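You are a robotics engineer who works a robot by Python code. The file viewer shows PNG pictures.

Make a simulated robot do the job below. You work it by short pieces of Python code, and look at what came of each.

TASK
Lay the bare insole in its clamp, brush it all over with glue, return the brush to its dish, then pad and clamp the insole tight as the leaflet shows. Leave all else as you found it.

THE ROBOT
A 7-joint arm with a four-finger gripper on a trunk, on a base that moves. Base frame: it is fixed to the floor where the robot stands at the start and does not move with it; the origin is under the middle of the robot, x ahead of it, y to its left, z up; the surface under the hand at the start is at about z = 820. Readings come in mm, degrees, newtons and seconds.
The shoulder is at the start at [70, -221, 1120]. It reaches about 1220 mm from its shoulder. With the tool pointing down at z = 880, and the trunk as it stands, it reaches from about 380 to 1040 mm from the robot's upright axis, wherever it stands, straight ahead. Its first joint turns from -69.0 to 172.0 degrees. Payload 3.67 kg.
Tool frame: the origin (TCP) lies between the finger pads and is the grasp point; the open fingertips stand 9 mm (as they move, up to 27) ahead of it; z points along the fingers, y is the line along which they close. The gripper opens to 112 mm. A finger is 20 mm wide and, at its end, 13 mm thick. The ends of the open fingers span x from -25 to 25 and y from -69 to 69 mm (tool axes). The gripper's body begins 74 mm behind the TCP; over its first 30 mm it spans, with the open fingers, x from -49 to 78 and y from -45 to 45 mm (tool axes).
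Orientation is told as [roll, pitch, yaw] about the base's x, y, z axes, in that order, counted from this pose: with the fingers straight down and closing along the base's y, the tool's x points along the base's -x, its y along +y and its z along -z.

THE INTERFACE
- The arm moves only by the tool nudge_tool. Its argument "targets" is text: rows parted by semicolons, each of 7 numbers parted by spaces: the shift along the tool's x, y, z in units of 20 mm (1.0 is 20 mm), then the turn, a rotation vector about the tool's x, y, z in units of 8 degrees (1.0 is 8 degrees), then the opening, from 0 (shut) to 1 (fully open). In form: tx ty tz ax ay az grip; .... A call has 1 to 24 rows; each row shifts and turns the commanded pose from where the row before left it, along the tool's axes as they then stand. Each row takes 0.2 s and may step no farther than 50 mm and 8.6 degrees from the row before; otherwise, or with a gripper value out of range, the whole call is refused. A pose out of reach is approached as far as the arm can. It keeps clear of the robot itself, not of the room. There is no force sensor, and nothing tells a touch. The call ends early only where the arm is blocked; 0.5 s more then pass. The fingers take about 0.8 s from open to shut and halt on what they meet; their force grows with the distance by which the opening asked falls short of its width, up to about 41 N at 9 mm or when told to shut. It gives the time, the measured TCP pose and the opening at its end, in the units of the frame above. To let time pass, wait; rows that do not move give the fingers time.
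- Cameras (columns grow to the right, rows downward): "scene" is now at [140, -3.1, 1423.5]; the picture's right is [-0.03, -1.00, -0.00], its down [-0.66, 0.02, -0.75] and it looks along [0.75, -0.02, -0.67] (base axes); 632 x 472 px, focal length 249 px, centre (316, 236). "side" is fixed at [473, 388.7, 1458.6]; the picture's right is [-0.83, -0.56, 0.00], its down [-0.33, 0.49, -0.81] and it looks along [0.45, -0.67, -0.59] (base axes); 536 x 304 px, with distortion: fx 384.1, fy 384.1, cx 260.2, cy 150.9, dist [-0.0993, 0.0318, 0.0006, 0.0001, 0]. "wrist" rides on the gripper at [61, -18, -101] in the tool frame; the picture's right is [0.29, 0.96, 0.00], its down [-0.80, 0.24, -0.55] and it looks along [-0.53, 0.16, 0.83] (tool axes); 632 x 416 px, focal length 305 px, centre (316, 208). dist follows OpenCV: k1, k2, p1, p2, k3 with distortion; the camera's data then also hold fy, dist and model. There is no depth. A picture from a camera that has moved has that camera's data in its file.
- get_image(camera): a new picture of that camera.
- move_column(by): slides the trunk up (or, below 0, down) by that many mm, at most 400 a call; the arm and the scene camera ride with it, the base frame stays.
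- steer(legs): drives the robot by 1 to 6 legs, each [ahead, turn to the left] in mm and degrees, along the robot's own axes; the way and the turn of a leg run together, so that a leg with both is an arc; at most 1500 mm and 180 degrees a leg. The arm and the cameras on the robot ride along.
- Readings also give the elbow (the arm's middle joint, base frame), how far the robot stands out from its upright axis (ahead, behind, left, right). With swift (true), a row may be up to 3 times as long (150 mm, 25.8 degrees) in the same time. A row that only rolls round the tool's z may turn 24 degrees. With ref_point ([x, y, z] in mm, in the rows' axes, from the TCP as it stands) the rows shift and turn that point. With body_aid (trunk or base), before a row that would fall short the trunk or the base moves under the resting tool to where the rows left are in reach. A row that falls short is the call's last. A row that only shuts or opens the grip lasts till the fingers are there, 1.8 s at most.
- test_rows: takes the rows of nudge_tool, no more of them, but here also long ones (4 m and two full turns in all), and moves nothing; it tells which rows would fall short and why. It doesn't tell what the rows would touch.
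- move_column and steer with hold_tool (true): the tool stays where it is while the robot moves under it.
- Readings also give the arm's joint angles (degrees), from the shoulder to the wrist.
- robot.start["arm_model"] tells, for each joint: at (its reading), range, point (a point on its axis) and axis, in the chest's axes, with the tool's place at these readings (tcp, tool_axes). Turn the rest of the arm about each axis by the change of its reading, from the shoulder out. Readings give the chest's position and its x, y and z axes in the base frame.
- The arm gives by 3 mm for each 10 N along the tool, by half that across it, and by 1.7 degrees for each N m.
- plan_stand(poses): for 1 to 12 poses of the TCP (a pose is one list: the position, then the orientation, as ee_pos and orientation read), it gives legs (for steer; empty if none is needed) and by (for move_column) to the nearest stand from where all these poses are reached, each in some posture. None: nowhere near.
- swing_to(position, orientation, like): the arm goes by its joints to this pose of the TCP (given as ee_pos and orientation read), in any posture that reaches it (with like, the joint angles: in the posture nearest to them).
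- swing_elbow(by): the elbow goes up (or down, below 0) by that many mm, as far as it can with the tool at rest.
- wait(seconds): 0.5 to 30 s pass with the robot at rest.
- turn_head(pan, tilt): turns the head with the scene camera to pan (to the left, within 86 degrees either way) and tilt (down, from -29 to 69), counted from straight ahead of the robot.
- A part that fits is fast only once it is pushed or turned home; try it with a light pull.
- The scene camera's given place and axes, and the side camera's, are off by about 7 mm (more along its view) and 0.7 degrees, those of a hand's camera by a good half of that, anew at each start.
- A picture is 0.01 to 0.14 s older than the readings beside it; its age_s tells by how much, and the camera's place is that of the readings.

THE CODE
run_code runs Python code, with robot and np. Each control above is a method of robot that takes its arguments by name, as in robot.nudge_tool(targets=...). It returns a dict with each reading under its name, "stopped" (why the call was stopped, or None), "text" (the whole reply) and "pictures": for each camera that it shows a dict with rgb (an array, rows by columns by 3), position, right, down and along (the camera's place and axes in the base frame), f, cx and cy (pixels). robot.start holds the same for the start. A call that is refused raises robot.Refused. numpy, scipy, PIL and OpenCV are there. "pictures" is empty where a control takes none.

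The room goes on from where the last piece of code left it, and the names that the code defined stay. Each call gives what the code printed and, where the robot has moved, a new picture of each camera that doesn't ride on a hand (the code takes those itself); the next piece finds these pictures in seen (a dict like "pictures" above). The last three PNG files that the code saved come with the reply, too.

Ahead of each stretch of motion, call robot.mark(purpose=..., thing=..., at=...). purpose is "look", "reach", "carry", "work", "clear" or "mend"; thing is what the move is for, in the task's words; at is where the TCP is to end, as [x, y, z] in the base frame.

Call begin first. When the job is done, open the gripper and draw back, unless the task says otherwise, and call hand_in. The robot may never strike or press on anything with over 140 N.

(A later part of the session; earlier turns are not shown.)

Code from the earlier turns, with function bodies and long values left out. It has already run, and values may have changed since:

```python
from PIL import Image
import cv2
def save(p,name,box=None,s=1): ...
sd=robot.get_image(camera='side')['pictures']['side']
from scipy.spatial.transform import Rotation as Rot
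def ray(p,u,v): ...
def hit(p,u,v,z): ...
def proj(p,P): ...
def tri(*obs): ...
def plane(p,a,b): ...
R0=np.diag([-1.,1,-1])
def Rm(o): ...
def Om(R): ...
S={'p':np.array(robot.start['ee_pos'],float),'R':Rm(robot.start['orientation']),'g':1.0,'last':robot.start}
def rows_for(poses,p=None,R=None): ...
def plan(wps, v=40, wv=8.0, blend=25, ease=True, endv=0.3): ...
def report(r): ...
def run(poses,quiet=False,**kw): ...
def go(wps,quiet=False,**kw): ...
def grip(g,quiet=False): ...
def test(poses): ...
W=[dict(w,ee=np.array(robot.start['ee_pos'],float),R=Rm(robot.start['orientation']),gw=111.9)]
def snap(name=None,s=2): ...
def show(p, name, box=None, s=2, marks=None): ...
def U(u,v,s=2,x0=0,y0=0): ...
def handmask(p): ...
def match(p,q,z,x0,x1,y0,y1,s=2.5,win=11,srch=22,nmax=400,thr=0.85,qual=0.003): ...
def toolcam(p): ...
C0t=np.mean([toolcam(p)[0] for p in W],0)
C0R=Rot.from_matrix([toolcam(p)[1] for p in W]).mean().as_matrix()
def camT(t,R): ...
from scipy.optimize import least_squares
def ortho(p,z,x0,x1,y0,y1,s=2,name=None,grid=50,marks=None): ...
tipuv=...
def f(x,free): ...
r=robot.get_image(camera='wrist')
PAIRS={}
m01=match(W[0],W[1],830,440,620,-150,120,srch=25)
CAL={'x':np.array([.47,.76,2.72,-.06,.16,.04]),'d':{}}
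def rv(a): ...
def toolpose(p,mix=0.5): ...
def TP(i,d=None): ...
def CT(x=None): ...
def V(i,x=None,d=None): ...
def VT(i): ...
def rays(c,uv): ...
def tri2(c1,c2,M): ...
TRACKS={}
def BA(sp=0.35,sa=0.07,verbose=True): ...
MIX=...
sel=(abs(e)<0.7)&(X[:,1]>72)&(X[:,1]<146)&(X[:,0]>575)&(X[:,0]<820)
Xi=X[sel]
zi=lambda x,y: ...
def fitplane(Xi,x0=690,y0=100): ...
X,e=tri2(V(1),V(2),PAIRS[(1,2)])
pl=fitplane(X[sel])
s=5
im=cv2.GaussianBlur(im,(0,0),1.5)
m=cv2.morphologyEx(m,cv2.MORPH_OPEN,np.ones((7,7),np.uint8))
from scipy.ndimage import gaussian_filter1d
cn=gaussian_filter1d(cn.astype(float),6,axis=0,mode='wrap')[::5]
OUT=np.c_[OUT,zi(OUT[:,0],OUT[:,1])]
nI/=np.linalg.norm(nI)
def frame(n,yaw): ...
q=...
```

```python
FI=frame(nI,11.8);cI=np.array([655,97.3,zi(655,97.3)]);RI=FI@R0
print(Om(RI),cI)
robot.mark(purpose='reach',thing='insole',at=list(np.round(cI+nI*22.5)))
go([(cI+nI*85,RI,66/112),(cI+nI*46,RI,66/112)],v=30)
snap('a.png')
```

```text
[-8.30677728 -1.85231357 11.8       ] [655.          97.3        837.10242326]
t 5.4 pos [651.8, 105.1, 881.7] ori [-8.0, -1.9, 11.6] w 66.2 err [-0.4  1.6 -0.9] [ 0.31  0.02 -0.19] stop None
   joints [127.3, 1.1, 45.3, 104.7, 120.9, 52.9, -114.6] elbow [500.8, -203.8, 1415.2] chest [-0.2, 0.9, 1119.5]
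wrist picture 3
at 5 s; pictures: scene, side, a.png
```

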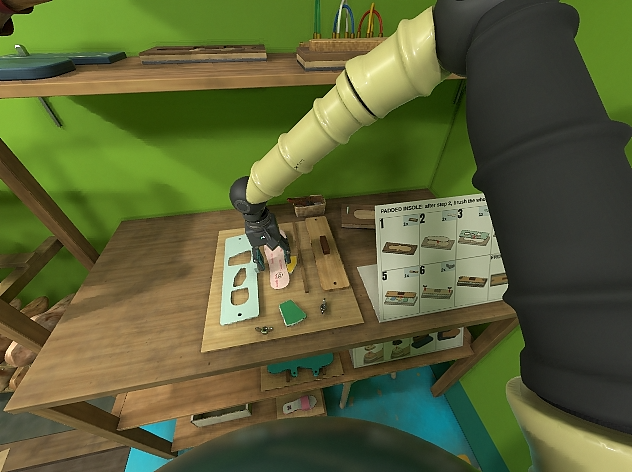

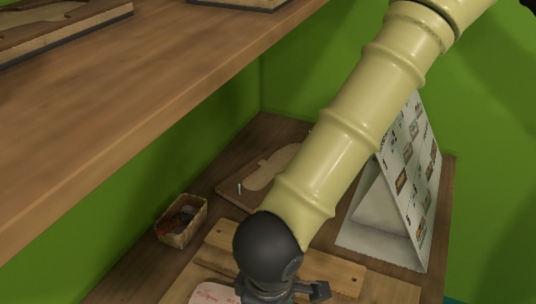

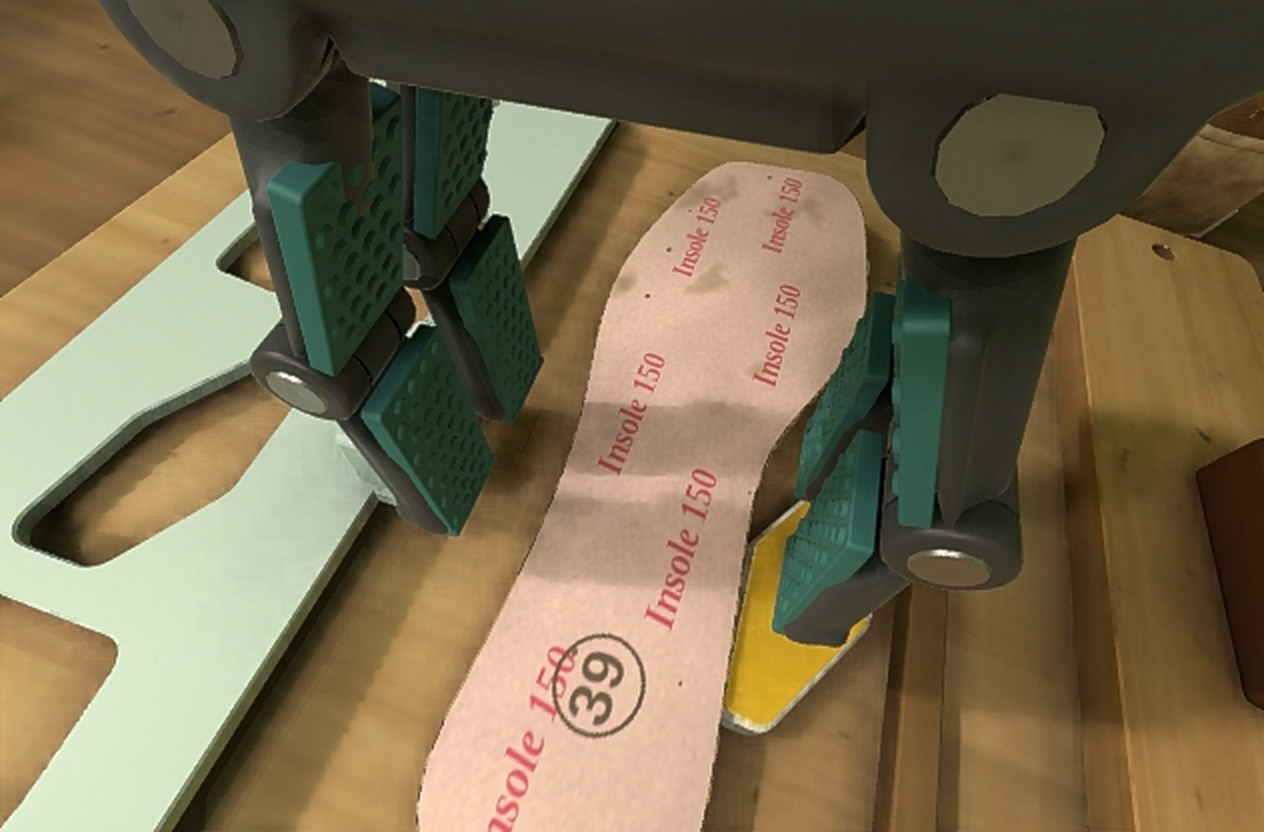

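```python
def match(p,q,z,x0,x1,y0,y1,s=2.5,win=11,srch=14,nmax=400,thr=0.88,qual=0.003):
    zf=z if callable(z) else (lambda x,y:z)
    A=cv2.cvtColor(ortho(p,z,x0,x1,y0,y1,s,grid=0),cv2.COLOR_RGB2GRAY).astype(np.float32)
    B=cv2.cvtColor(ortho(q,z,x0,x1,y0,y1,s,grid=0),cv2.COLOR_RGB2GRAY).astype(np.float32)
    A=cv2.GaussianBlur(A,(0,0),1.2);B=cv2.GaussianBlur(B,(0,0),1.2)
    pts=cv2.goodFeaturesToTrack(A,nmax,qual,10,blockSize=9)
    out=[]
    for c,r in pts[:,0].astype(int):
        if min(c,r)<win+srch or r>=A.shape[0]-win-srch or c>=A.shape[1]-win-srch: continue
        T=A[r-win:r+win+1,c-win:c+win+1];Sx=B[r-win-srch:r+win+srch+1,c-win-srch:c+win+srch+1]
        if T.min()<3 or Sx.min()<3: continue
        M=cv2.matchTemplate(Sx,T,cv2.TM_CCOEFF_NORMED);i,j=np.unravel_index(M.argmax(),M.shape)
        if M[i,j]<thr or i in(0,2*srch) or j in(0,2*srch): continue
        H=np.array([[M[i-1,j]+M[i+1,j]-2*M[i,j],(M[i+1,j+1]+M[i-1,j-1]-M[i+1,j-1]-M[i-1,j+1])/4],[0,M[i,j-1]+M[i,j+1]-2*M[i,j]]]);H[1,0]=H[0,1]
        if np.linalg.eigvalsh(H).max()>-0.006: continue
        d=-np.linalg.solve(H,[(M[i+1,j]-M[i-1,j])/2,(M[i,j+1]-M[i,j-1])/2])
        if abs(d).max()>1: continue
        P=[x1-r/s,y1-c/s];Q=[x1-(r+i-srch+d[0])/s,y1-(c+j-srch+d[1])/s]
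        out.append(np.r_[proj(p,[*P,zf(*P)]),proj(q,[*Q,zf(*Q)])])
    return np.array(out).reshape(-1,4)
def addpair(i,j,z,box,emax=1.5,**kw):
    M=match(V(i),V(j),z,*box,**kw)
    if len(M)==0: print('none');return
    e=tri2(V(i),V(j),M)[1];M=M[abs(e-np.median(e))<emax]
    PAIRS[(i,j)]=np.r_[PAIRS[(i,j)],M] if (i,j) in PAIRS else M;print((i,j),len(M))
addpair(2,3,zi,(570,830,50,165));addpair(1,3,zi,(570,830,50,165))
# three-view tracks on the insole tie the scale together
def track3(i,j,k):
    for n,a in enumerate(PAIRS[(i,j)]):
        d=np.linalg.norm(PAIRS[(i,k)][:,:2]-a[:2],axis=1);m=d.argmin()
        if d[m]<1.0:
            b=PAIRS[(i,k)][m];X=tri2(V(i),V(k),b[None])[0][0]
            Xa=hit(V(i),*a[:2],X[2]);TRACKS[(i,j,k,n)]={i:a[:2],j:a[2:],k:b[2:]+proj(V(k),Xa)-proj(V(k),X)}
track3(1,2,3);ks=list(TRACKS);print(len(ks))
for k in ks:
    if ks.index(k)%3: del TRACKS[k]
BA()
for k in ((1,2),(2,3),(1,3)):
    X,e=tri2(V(k[0]),V(k[1]),PAIRS[k]);s_=(abs(e)<0.7)&(X[:,1]>72)&(X[:,1]<146)&(X[:,0]>575)&(X[:,0]<820);print(k,fitplane(X[s_]))
show(W[3],'a.png',(190,150,290,280),8);show(W[3],'b.png',(370,200,460,335),8)
```

```text
(2, 3) 92
(1, 3) 56
32
mount [ 0.59  1.07  2.52 -0.06  0.03  0.02] +- [0.49 0.38 0.86 0.14 0.14 0.06] tipdz -0.12 cost 24.2
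1 [-0.05  0.02 -0.12 -0.01  0.02  0.01]
2 [ 0.19 -0.14  0.13 -0.01 -0.03 -0.02]
3 [-0.14  0.12 -0.01  0.01  0.01  0.01]
(1, 2) 105 med px 0.06
(2, 3) 92 med px 0.09
(1, 3) 56 med px 0.08
(1, 2) [ 8.38532529e+02  6.18162455e-02 -1.40476555e-01]
(2, 3) [ 8.38629585e+02  6.73066578e-02 -1.65044756e-01]
(1, 3) [ 8.38472198e+02  6.42684263e-02 -1.45605152e-01]
at 5 s; pictures: a.png, b.png
```

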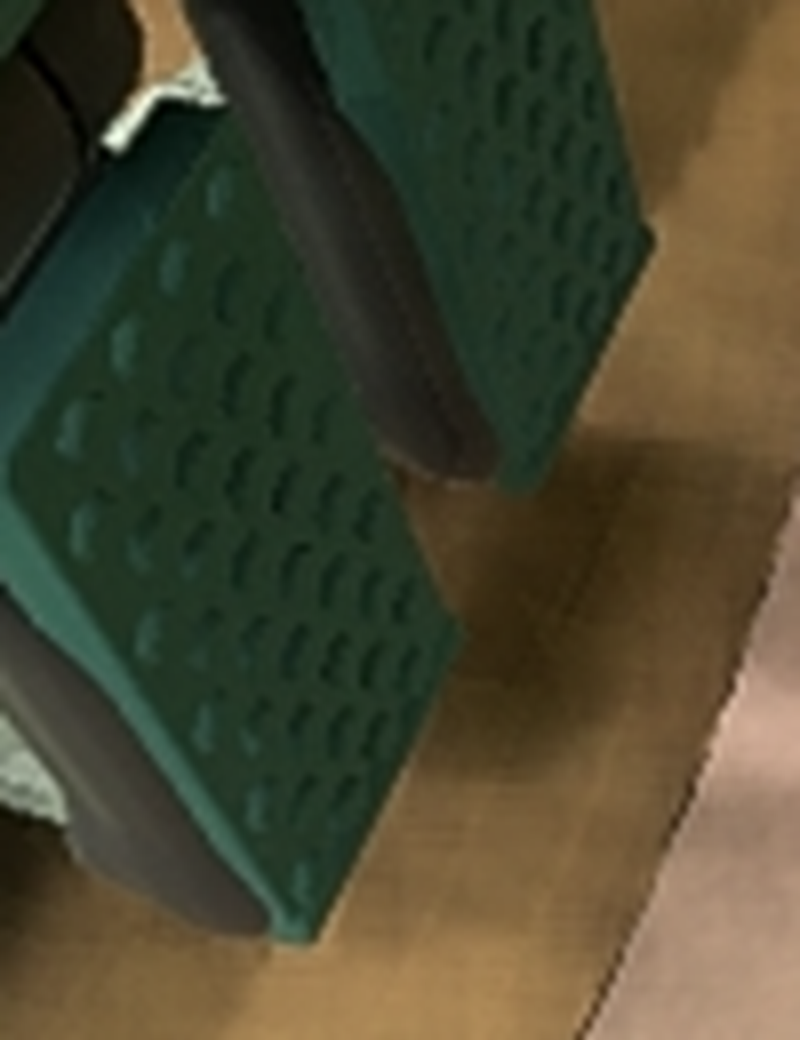

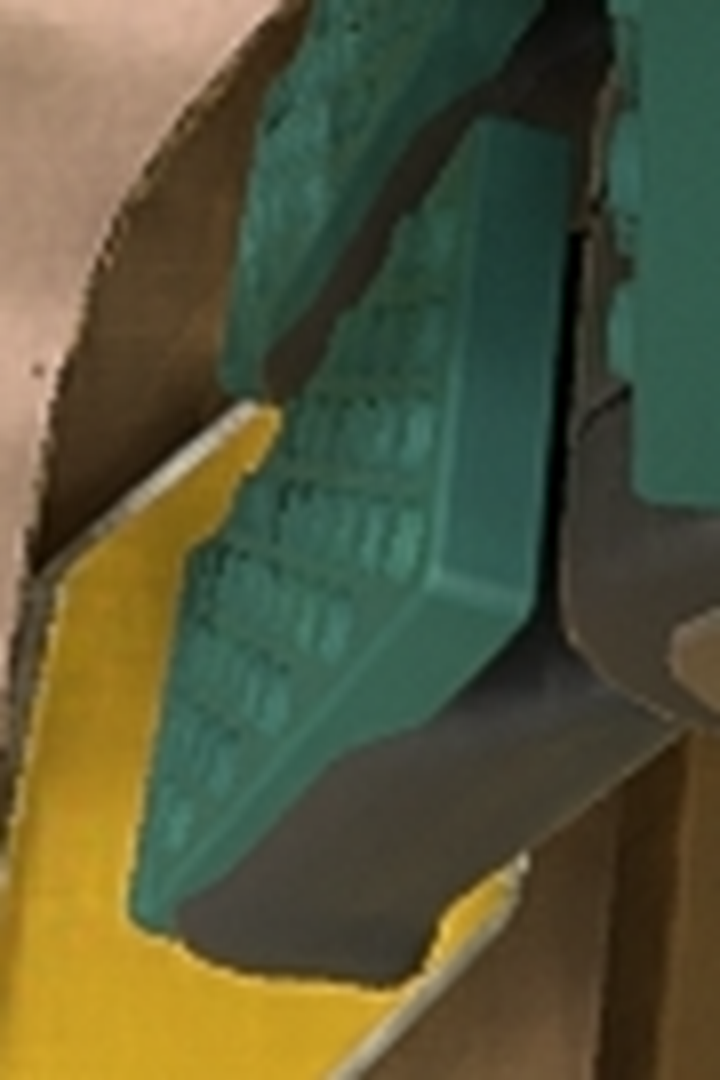

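```python
tl=np.array([U(*a,8,190,150) for a in [(658,238),(532,500),(465,628),(310,948)]]);tr=np.array([U(*a,8,370,200) for a in [(260,122),(220,390),(187,548),(128,925)]])
def tipfit(tl,tr):
    def f(x):
        xs=(-24.9,-4.7,4.7,24.9)
        return np.r_[(proj(CT(),[[a,x[0],x[1]] for a in xs])-tl).ravel(),(proj(CT(),[[a,x[2],x[3]] for a in xs])-tr).ravel()]
    r=least_squares(f,[30,20,-30,20]);print(np.round(r.x,2),np.round(r.fun,1))
tipfit(tl,tr);tipfit(tipuv[:4],tipuv[4:])
X,e=tri2(V(1),V(3),PAIRS[(1,3)]);s_=(abs(e)<0.7)&(X[:,1]>72)&(X[:,1]<146)&(X[:,0]>575)&(X[:,0]<820);pl=fitplane(X[s_])
t3,R3=TP(3);print('tool pose',t3,Om(R3),'cmd',S['p'],Om(S['R']))
Xt=(X[s_]-t3)@R3;print('insole plane in tool',fitplane(Xt,0,0))
ortho(VT(3),fitplane(Xt,0,0)[0],-80,60,-70,70,6,'a.png',grid=10);
```

```text
[ 33.29  23.58 -33.49  24.7 ] [ 0.3 -0.3  0.1  0.5 -0.2 -0.1 -0.2  0.1 -0.6  2.1  0.6 -1.3 -0.2 -0.8
  0.4 -0.4]
[ 56.16   8.93 -56.12   8.84] [ 0.3  0.1 -0.2 -0.1 -0.1  0.3  0.  -0.3  0.2 -0.2 -0.2  0.  -0.1 -0.1
 -0.   0.4]
tool pose [651.6204002  104.17876315 882.62169184] [-8.01776495 -1.97315325 11.59001905] cmd [652.20078389 103.50445709 882.59603932] [-8.30677728 -1.85231357 11.8       ]
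insole plane in tool [ 4.66424614e+01 -7.44060716e-04  1.43884724e-02]
at 5 s; pictures: a.png
```

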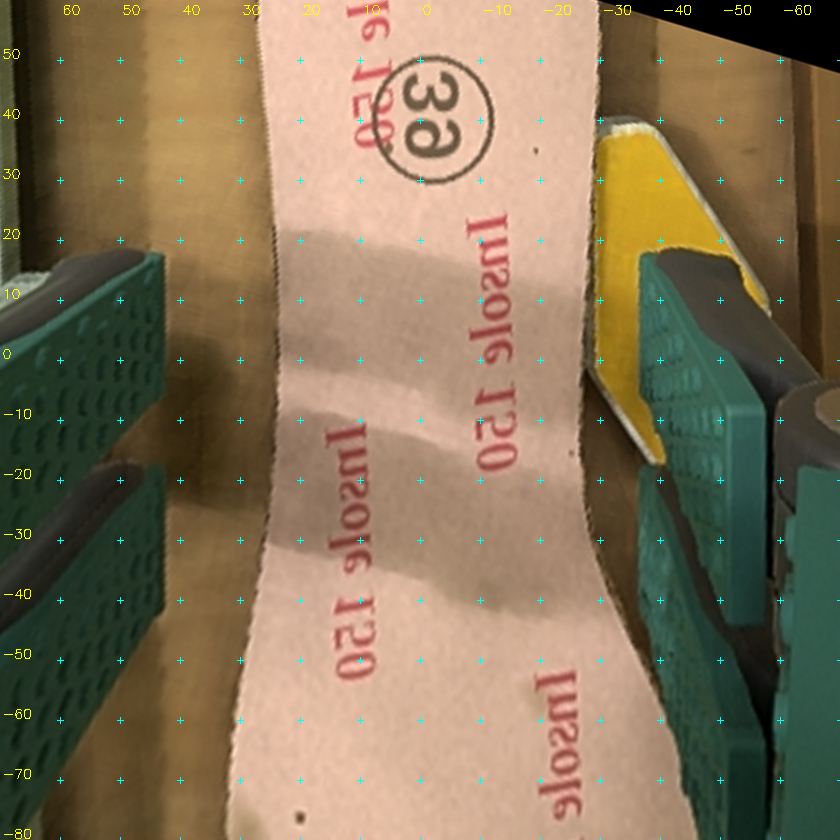

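```python
def rel(dx=0,dy=0,dz=0,rot=(0,0,0)): return S['p']+S['R']@np.array([dx,dy,dz],float),S['R']@rv(np.array(rot,float))
p,R=rel(0,-1.7,24.1,(0.8,0,0))
go([(p,R,None)],v=14)
snap()
grip(45/112)
snap('a.png')
ortho(VT(4),22.5,-80,60,-70,70,6,'b.png',grid=10);
```

```text
t 6.3 pos [651.9, 100.4, 859.0] ori [-8.7, -1.7, 11.7] w 66.2 err [-2.1  1.8 -0. ] [ 0.37  0.23 -0.09] stop None
   joints [125.7, 0.3, 44.2, 104.4, 119.4, 52.1, -113.8] elbow [507.7, -200.1, 1403.1] chest [-0.2, 0.8, 1119.6]
wrist picture 4
t 6.8 pos [651.6, 100.0, 861.2] ori [-9.0, -1.5, 11.6] w 54.5 err [-2.4  1.4  2.2] [ 0.03  0.37 -0.2 ] stop None
   joints [125.7, 0.2, 44.3, 104.2, 119.6, 52.5, -113.9] elbow [508.0, -198.6, 1401.3] chest [-0.4, 0.9, 1119.6]
wrist picture 5
at 7 s; pictures: scene, side, a.png, b.png
```

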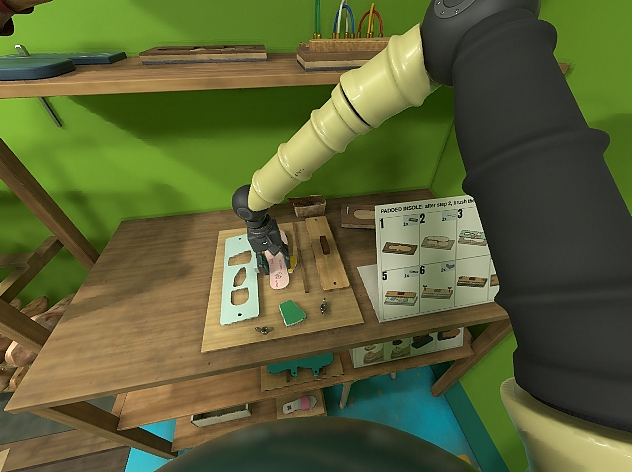

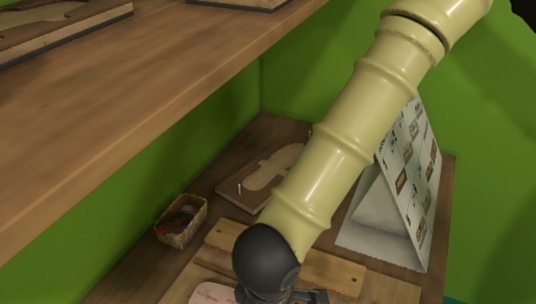

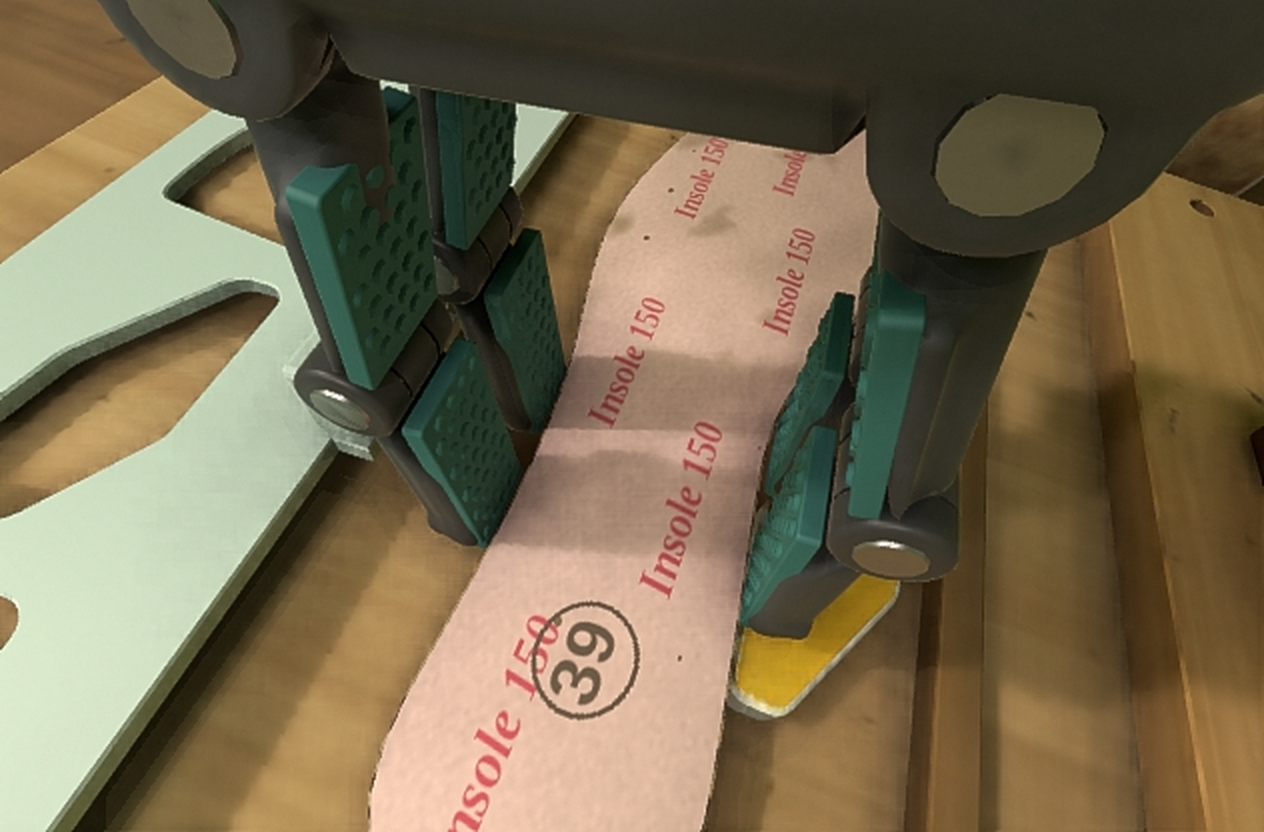

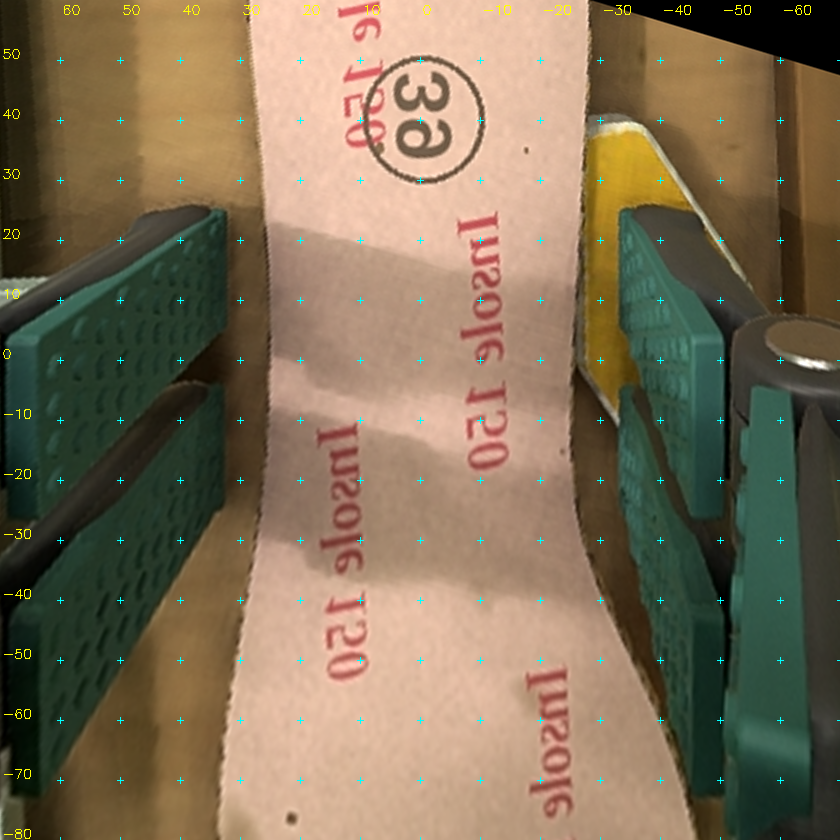

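```python
addpair(3,4,zi,(600,790,50,165))
BA(verbose=False)
# insole frame and texture from view 3
X,e=tri2(V(1),V(3),PAIRS[(1,3)]);s_=(abs(e)<0.7)&(X[:,1]>72)&(X[:,1]<146)&(X[:,0]>575)&(X[:,0]<820);pl=fitplane(X[s_])
nI=np.array([-pl[1],-pl[2],1]);nI/=np.linalg.norm(nI);FI=frame(nI,11.8);cI=np.array([655,97.3,zi(655,97.3)])
def inframe(c,o,F):
    # camera expressed in the frame (o,F)
    d=dict(c);d['position']=F.T@(c['position']-o)
    for k in('right','down','along'): d[k]=F.T@c[k]
    return d
def planepose(ref,cam,o,F,box,it=3,z=0,**kw):
    # ref: camera in object frame; find object pose (o,F) in cam's frame
    for _ in range(it):
        M=match(ref,inframe(cam,o,F),z,*box,**kw)
        P=np.array([hit(ref,u,v,z) for u,v in M[:,:2]])
        if 'keep' in CAL and CAL['keep'] is not None:
            k=CAL['keep'](P);P=P[k];M=M[k]
        def f(x): return (proj(cam,o+x[:3]+P@(F@rv(x[3:])).T)-M[:,2:]).ravel()
        r=least_squares(f,np.zeros(6),loss='cauchy',f_scale=.3);o=o+r.x[:3];F=F@rv(r.x[3:])
    print('n',len(M),'med',np.round(np.median(abs(r.fun)),2));return o,F
refI=inframe(V(3),cI,FI)
OUTI=np.array([hit(inframe(V(2),cI,FI),*proj(V(2),q),0) for q in OUT])
cnt=OUTI[:,:2].astype(np.float32)
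CAL['keep']=lambda P: np.array([cv2.pointPolygonTest(cnt,(float(a),float(b)),True)>4 for a,b,_ in P])
for i in (4,5):
    o,F=planepose(refI,VT(i),np.array([0,0,23.]),R0.copy(),(-70,150,-45,45));print(i,np.round(o,2),np.round(Rot.from_matrix(F@R0).as_rotvec(degrees=True),2),TP(i)[0])
snap()
show(W[6],'a.png',(200,160,420,370),5,marks=proj(CT(),o+OUTI@F.T))
print(np.abs(W[6]['rgb'].astype(float)-W[5]['rgb']).mean())
```

```text
(3, 4) 84
mount [ 0.52  1.02  2.51 -0.03  0.06  0.03] +- [0.47 0.34 0.86 0.13 0.12 0.06] tipdz -0.11 cost 29.2
n 87 med 0.03
4 [-0.55  0.52 22.93] [ 0.19 -0.12 -0.14] [653.06851238  99.88085551 859.36976893]
n 83 med 0.03
5 [-0.72  0.43 24.23] [-0.24 -0.32  0.17] [651.97358695  99.91083413 860.5905201 ]
wrist picture 6
0.8832473730120091
at 7 s; pictures: a.png
```

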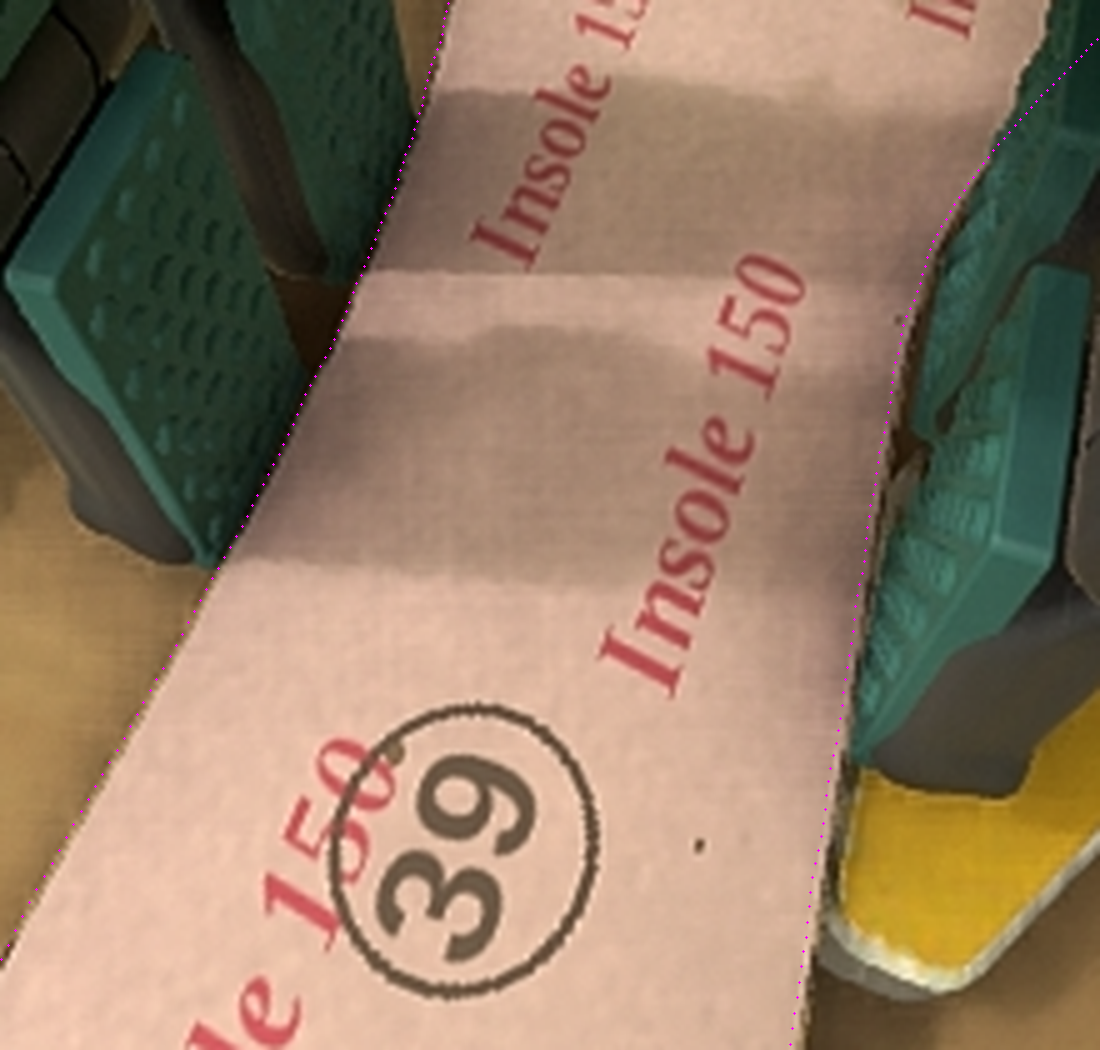

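```python
robot.mark(purpose='carry',thing='insole',at=[885,-270,865])
p,R=rel(0,0,-30)
go([(p,R,None)],v=12)
snap('a.png')
o,F=planepose(refI,VT(7),np.array([0,0,24.]),R0.copy(),(-70,150,-45,45));print(np.round(o,2),np.round(Rot.from_matrix(F@R0).as_rotvec(degrees=True),2))
```

```text
t 7.9 pos [649.4, 104.1, 888.1] ori [-9.0, -2.0, 11.6] w 54.5 err [-2.7  1.  -0.5] [ 0.13 -0.12 -0.2 ] stop None
   joints [127.7, 0.8, 45.5, 104.6, 120.8, 53.9, -114.4] elbow [498.9, -204.9, 1418.7] chest [-0.2, -0.6, 1121.3]
wrist picture 7
n 79 med 0.04
[-0.71  0.42 24.23] [-0.23 -0.31  0.17]
at 8 s; pictures: scene, side, a.png
```

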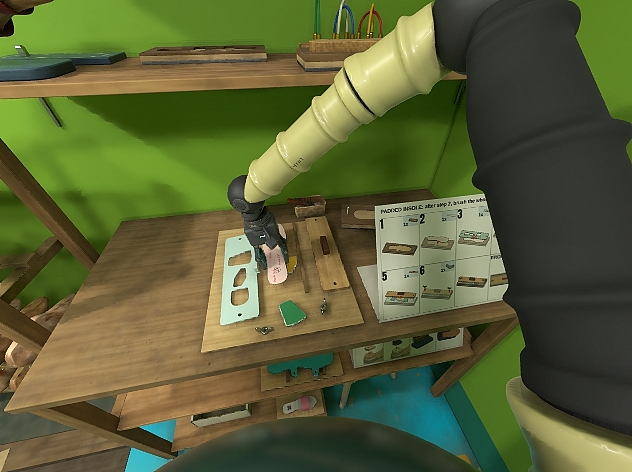

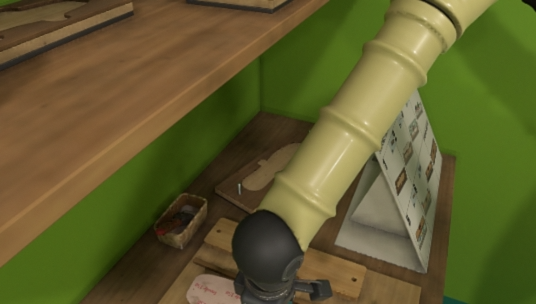

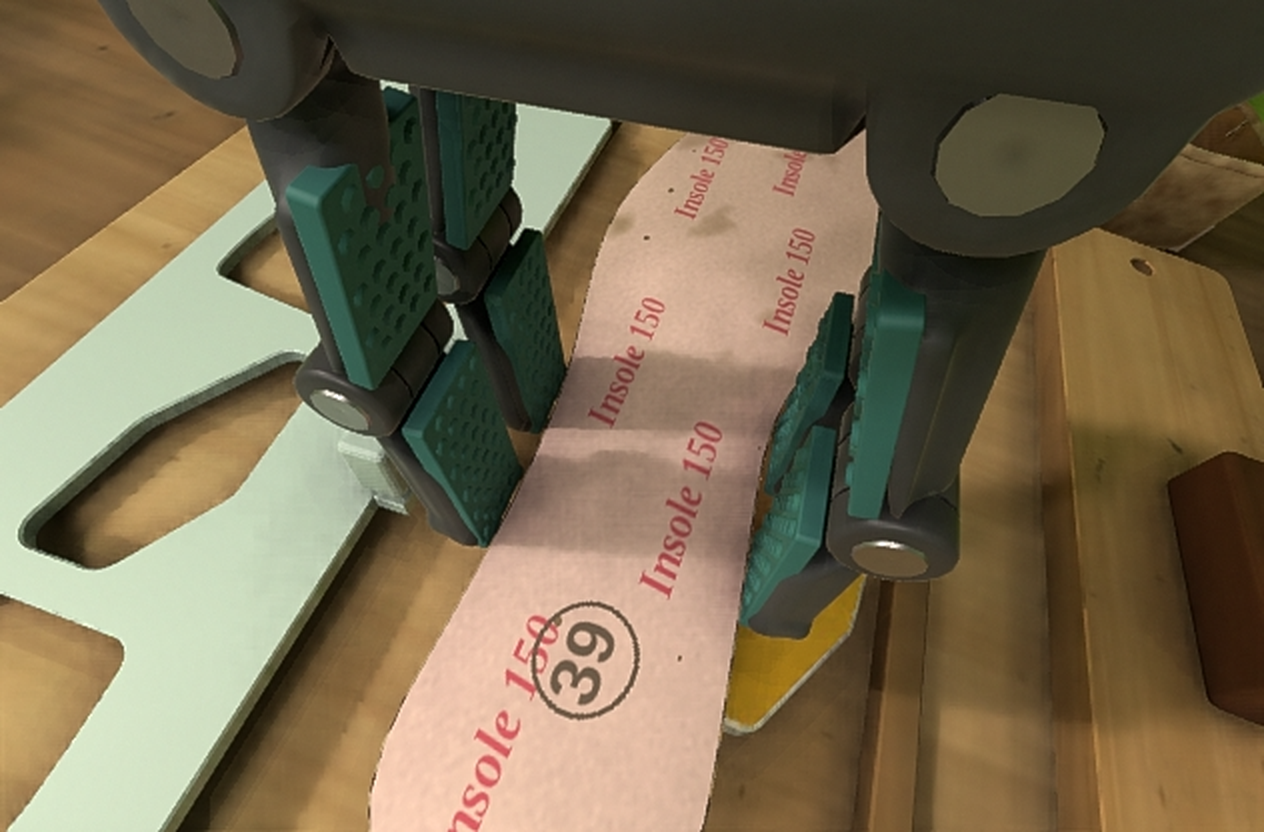

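```python
oI,FIt=o.copy(),F.copy()
AM=robot.start['arm_model']
def fk(q,chest):
    pts=np.array(AM['point'],float);ax=np.array(AM['axis'],float);tcp=np.array(AM['tcp'],float);TA=np.array(AM['tool_axes'],float).T
    for i in range(7):
        R=rv(ax[i]/np.linalg.norm(ax[i])*(q[i]-AM['at'][i]));o=pts[i].copy()
        pts[i+1:]=(pts[i+1:]-o)@R.T+o;ax[i+1:]=ax[i+1:]@R.T;tcp=R@(tcp-o)+o;TA=R@TA
    return pts+chest,ax,tcp+chest,TA
def clear(q,chest):
    pts,ax,tcp,TA=fk(q,np.array(chest));wr=pts[5]
    s=np.linspace(0,480,49);A=wr-np.outer(s,ax[4]);rad=np.interp(s,[0,50,100,250,380,480],[48,40,40,48,56,62])
    # shelf as a slab beyond its front edge
    u=(A[:,0]-677)*0.9895+(A[:,1])*0.144;dz=1322-A[:,2]
    ds=np.hypot(np.maximum(-u,0),np.maximum(np.maximum(dz,-dz-30),0))-rad
    a=np.array([605,-148,1090.]);b=np.array([665,-550,1090.]);t=np.clip((A-a)@(b-a)/((b-a)@(b-a)),0,1)
    dl=np.linalg.norm(A-a-np.outer(t,b-a),axis=1)-rad
    dw=((A[:,1]+540)*0.9895-(A[:,0]-1086)*0.144)-rad
    return dict(shelf=round(ds.min()),leaflet=round(dl.min()),wall=round(dw.min()))
def report(r):
    pm=np.array(r['ee_pos']);Rr=Rm(r['orientation'])
    print('t',r['time_s'],'pos',r['ee_pos'],'ori',r['orientation'],'w',r['gripper_width'],'err',np.round(pm-S['p'],1),np.round(np.degrees(Rot.from_matrix(Rr@S['R'].T).as_rotvec()),2),'stop',r['stopped'])
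    print('   joints',r['joint angles'],'elbow',r['elbow'],'chest z',r['chest position'][2],clear(r['joint angles'],r['chest position']))
def snap(name=None,s=2):
    p=robot.get_image(camera='wrist')['pictures']['wrist'];L=S['last']
    p=dict(p,ee=np.array(L['ee_pos'],float),R=Rm(L['orientation']),gw=L['gripper_width'],cmd=S['p'].copy(),cmdR=S['R'].copy());W.append(p)
    if name: show(p,name,s=s)
    t,R=toolpose(p,0);print('wrist picture',len(W)-1,'cam-err',np.round(t-S['p'],1),np.round(Rot.from_matrix(R@S['R'].T).as_rotvec(degrees=True),2));return p
L=S['last'];print(fk(L['joint angles'],np.array(L['chest position']))[2]);report(L);print(toolpose(W[7],0)[0])
go([([675,75,915],[-3,-1,0],None),([775,-85,918],[0,0,-62],None)],v=30,wv=7)
snap('a.png')
```

```text
[650.78845325 103.71861316 888.56763481]
t 7.9 pos [649.4, 104.1, 888.1] ori [-9.0, -2.0, 11.6] w 54.5 err [-2.7  1.  -0.5] [ 0.13 -0.12 -0.2 ] stop None
   joints [127.7, 0.8, 45.5, 104.6, 120.8, 53.9, -114.4] elbow [498.9, -204.9, 1418.7] chest z 1121.3 {'shelf': 62, 'leaflet': 167, 'wall': 358}
[650.57988696 103.09012709 888.23654021]
t 11.0 pos [774.5, -84.3, 915.4] ori [0.1, 0.2, -62.0] w 54.5 err [-0.5  0.7 -2.6] [ 0.22  0.01 -0.  ] stop None
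   joints [130.8, 13.3, 30.0, 96.9, 137.9, 49.2, -75.6] elbow [478.5, -325.7, 1430.4] chest z 1121.5 {'shelf': 20, 'leaflet': 122, 'wall': 229}
wrist picture 8 cam-err [ 0.1 -1.3 -1.4] [ 0.09 -0.02 -0.2 ]
at 11 s; pictures: scene, side, a.png
```

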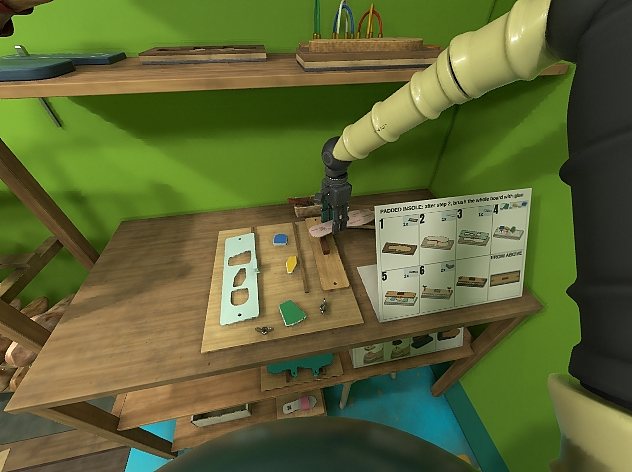

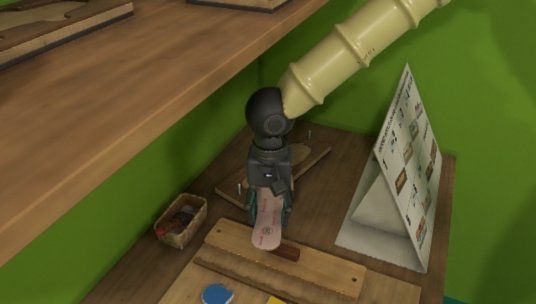

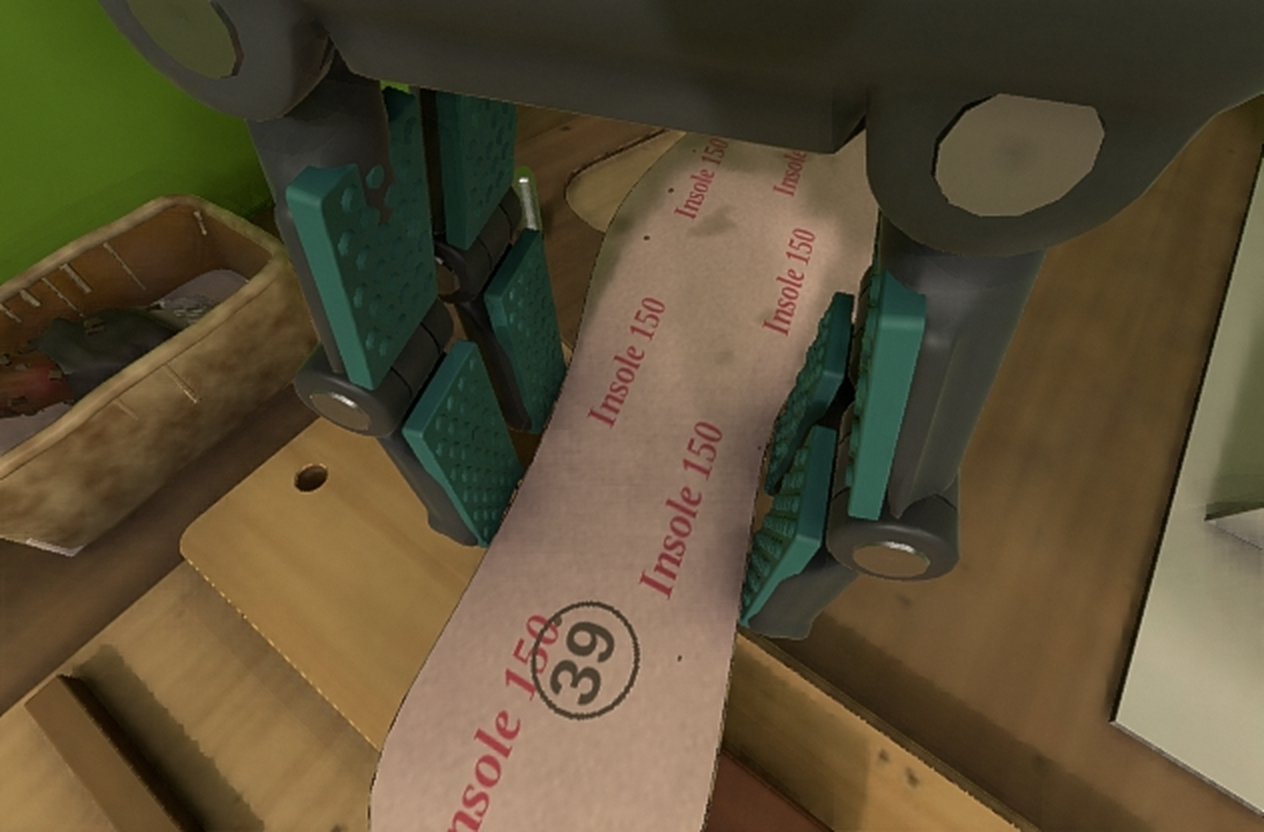

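```python
def swivel(pts):
    sh,el,wr=pts[1],pts[3],pts[5];u=(wr-sh)/np.linalg.norm(wr-sh);up=np.array([0,0,1.])-u*u[2];up/=np.linalg.norm(up);rt=np.cross(u,up)
    return np.degrees(np.arctan2((el-sh)@rt,(el-sh)@up))
def ik(p,R,chest,sw,q0=None):
    q0=np.array(S['last']['joint angles']) if q0 is None else q0
    def f(q):
        pts,ax,tcp,TA=fk(q,np.array(chest));return np.r_[tcp-p,Rot.from_matrix(TA@R.T).as_rotvec(degrees=True)*3,swivel(pts)-sw]
    return least_squares(f,q0).x
L=S['last'];print('swivel',swivel(fk(L['joint angles'],np.array(L['chest position']))[0]))
for nm,p,yaw in (('clamp hi',[885,-270,925],-95),('clamp lo',[885,-290,850],-95),('near stud',[890,-140,925],-95),('far stud',[865,-440,900],-95),('dish hi',[930,30,980],-95),('mid',[775,-85,930],-60),('nut',[450,120,850],0)):
    for cz in (1121,1020,950):
        print(nm,cz,[(sw,list(clear(q:=ik(np.array(p),Rm([0,0,yaw]),[0,0,cz],sw),[0,0,cz]).values())) for sw in (22,32,45)],np.round(q))
```

```text
swivel 30.563009398503212
clamp hi 1121 [(22, [-5, 155, 193]), (32, [8, 144, 144]), (45, [30, 124, 89])] [121.  29.  36.  79. 128.  64. -57.]
clamp hi 1020 [(22, [27, 128, 202]), (32, [39, 117, 154]), (45, [59, 97, 99])] [128.  28.  36.  77. 132.  70. -59.]
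clamp hi 950 [(22, [51, 106, 210]), (32, [62, 94, 163]), (45, [80, 74, 109])] [131.  27.  37.  75. 135.  75. -61.]
clamp lo 1121 [(22, [31, 108, 177]), (32, [47, 96, 129]), (45, [74, 73, 76])] [116.  30.  36.  79. 125.  59. -57.]
clamp lo 1020 [(22, [65, 82, 185]), (32, [80, 69, 137]), (45, [105, 46, 82])] [124.  30.  35.  79. 129.  65. -59.]
clamp lo 950 [(22, [91, 60, 193]), (32, [105, 47, 145]), (45, [128, 25, 90])] [128.  29.  35.  77. 132.  70. -61.]
near stud 1121 [(22, [-20, 168, 262]), (32, [-9, 158, 214]), (45, [12, 138, 158])] [119.  20.  42.  78. 128.  64. -49.]
near stud 1020 [(22, [15, 138, 266]), (32, [26, 127, 219]), (45, [46, 106, 164])] [125.  20.  42.  76. 132.  71. -51.]
near stud 950 [(22, [41, 112, 271]), (32, [52, 101, 225]), (45, [70, 79, 172])] [128.  20.  43.  73. 135.  76. -53.]
far stud 1121 [(22, [39, 112, 83]), (32, [53, 101, 63]), (45, [75, 83, 13])] [123.  39.  29.  78. 127.  63. -69.]
far stud 1020 [(22, [66, 91, 83]), (32, [79, 80, 79]), (45, [98, 61, 27])] [130.  37.  28.  76. 131.  69. -71.]
far stud 950 [(22, [87, 73, 83]), (32, [98, 62, 83]), (45, [115, 44, 39])] [134.  36.  27.  74. 134.  74. -73.]
dish hi 1121 [(22, [-49, 202, 371]), (32, [-43, 190, 333]), (45, [-25, 169, 289])] [115.   5.  48.  61. 133.  73. -46.]
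dish hi 1020 [(22, [-10, 157, 374]), (32, [-1, 144, 337]), (45, [17, 121, 297])] [120.   5.  50.  57. 135.  80. -48.]
dish hi 950 [(22, [24, 118, 378]), (32, [32, 105, 345]), (45, [49, 82, 308])] [122.   4.  51.  52. 137.  86. -50.]
mid 1121 [(22, [10, 132, 279]), (32, [17, 128, 222]), (45, [31, 119, 156])] [125.  22.  42.  97. 124.  59. -69.]
mid 1020 [(22, [38, 117, 279]), (32, [45, 112, 222]), (45, [59, 100, 158])] [132.  22.  44.  95. 130.  65. -73.]
mid 950 [(22, [59, 102, 281]), (32, [65, 96, 225]), (45, [78, 83, 162])] [136.  22.  45.  92. 134.  71. -75.]
nut 1121 [(22, [173, 234, 465]), (32, [147, 206, 406]), (45, [106, 160, 337])] [124.   4.  55. 127. 104.  47. -74.]
nut 1020 [(22, [213, 229, 420]), (32, [191, 199, 365]), (45, [151, 152, 303])] [132.   9.  61. 127. 117.  52. -82.]
nut 950 [(22, [240, 225, 390]), (32, [222, 195, 338]), (45, [187, 148, 281])] [136.  12.  65. 125. 125.  57. -88.]
at 11 s; pictures: none, as the robot has not moved
```

```python
sd8=seen['side'];sc8=seen['scene']
r=robot.move_column(by=-150,hold_tool=True);S['last']=r;report(r)
go([([850,-165,916],[0,0,-88],None)],v=30,wv=7)
snap('a.png')
```

```text
t 13.8 pos [775.3, -83.8, 917.4] ori [0.0, 0.1, -62.0] w 54.5 err [ 0.3  1.2 -0.6] [0.09 0.05 0.  ] stop None
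   joints [139.8, 15.6, 34.0, 93.8, 143.1, 62.0, -79.1] elbow [420.7, -342.0, 1336.4] chest z 971.7 {'shelf': 65, 'leaflet': 93, 'wall': 218}
t 15.2 pos [850.0, -164.4, 915.9] ori [-0.1, -0.2, -87.8] w 54.5 err [ 0.   0.6 -0.1] [-0.2   0.09  0.2 ] stop None
   joints [135.4, 17.4, 30.0, 82.5, 144.0, 66.0, -63.8] elbow [449.3, -358.1, 1307.3] chest z 971.9 {'shelf': 55, 'leaflet': 101, 'wall': 193}
wrist picture 9 cam-err [-0.5 -1.  -1.1] [-0.23  0.07  0.23]
at 15 s; pictures: scene, side, a.png
```

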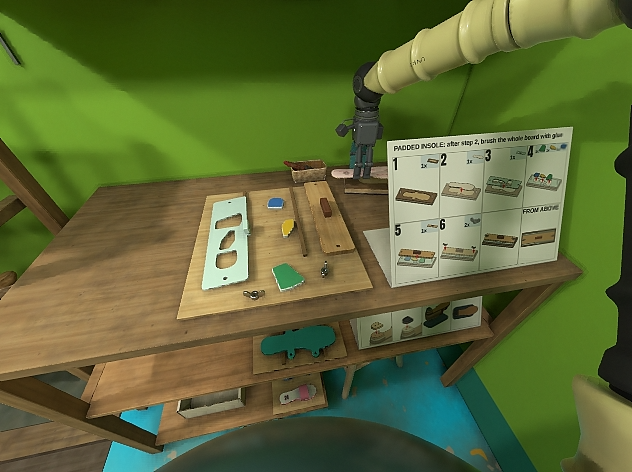

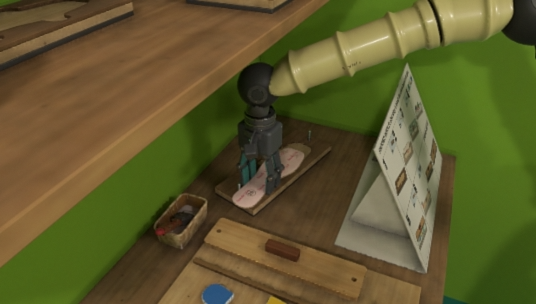

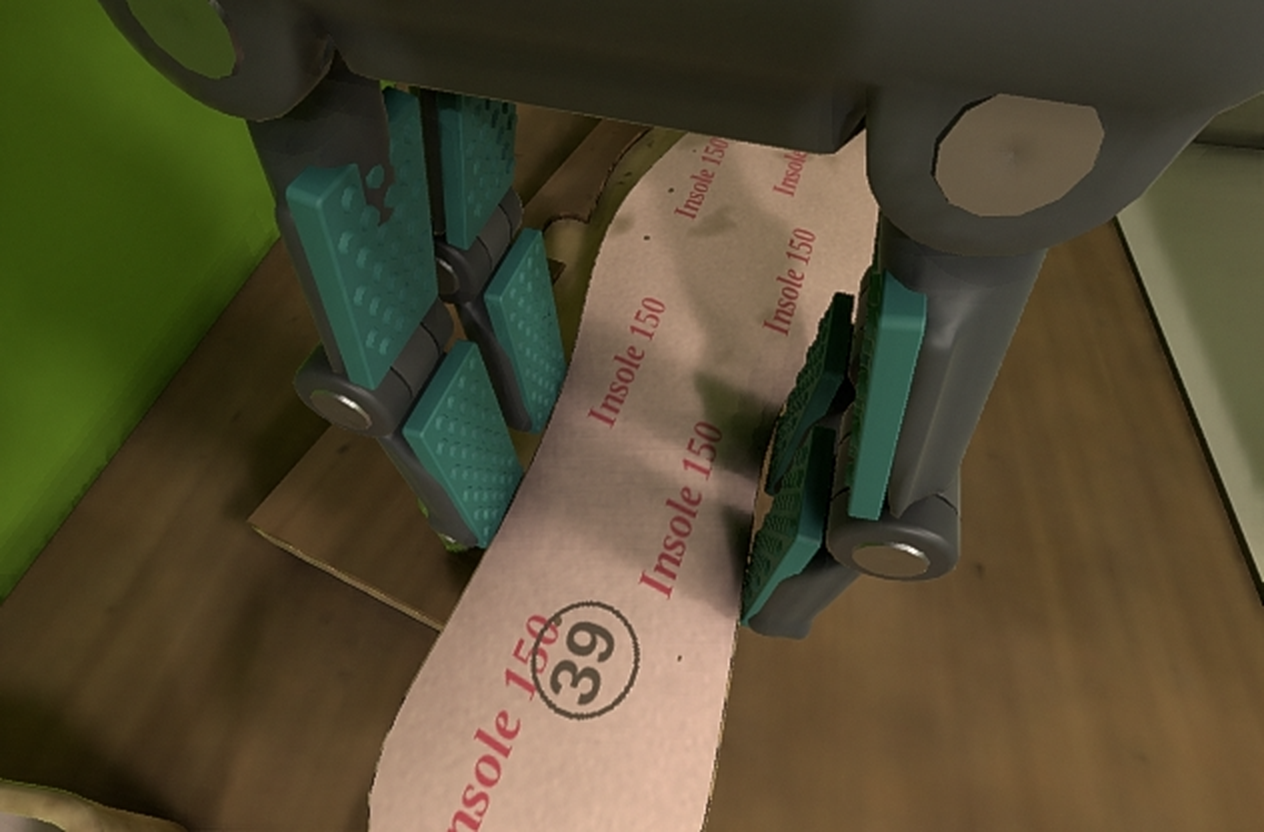

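```python
sd9=seen['side'];sc9=seen['scene']
def ortho2(cams,z,box,s,name,grid=20,marks=None,gam=1):
    ims=[ortho(c,z,*box,s,grid=grid,marks=marks) for c in cams]
    im=np.concatenate(ims,0 if ims[0].shape[1]>ims[0].shape[0] else 1)
    if gam!=1: im=(255*(im/255.)**gam).astype(np.uint8)
    Image.fromarray(im).save(name)
ortho2([V(8),V(9),sd],834,(790,960,-480,-80),3,'a.png',gam=0.6)
ortho2([V(1),V(2),V(3),V(8),sd],841,(520,900,-120,80),1.6,'b.png',grid=50,gam=0.8)
```

```text
at 15 s; pictures: a.png, b.png
```

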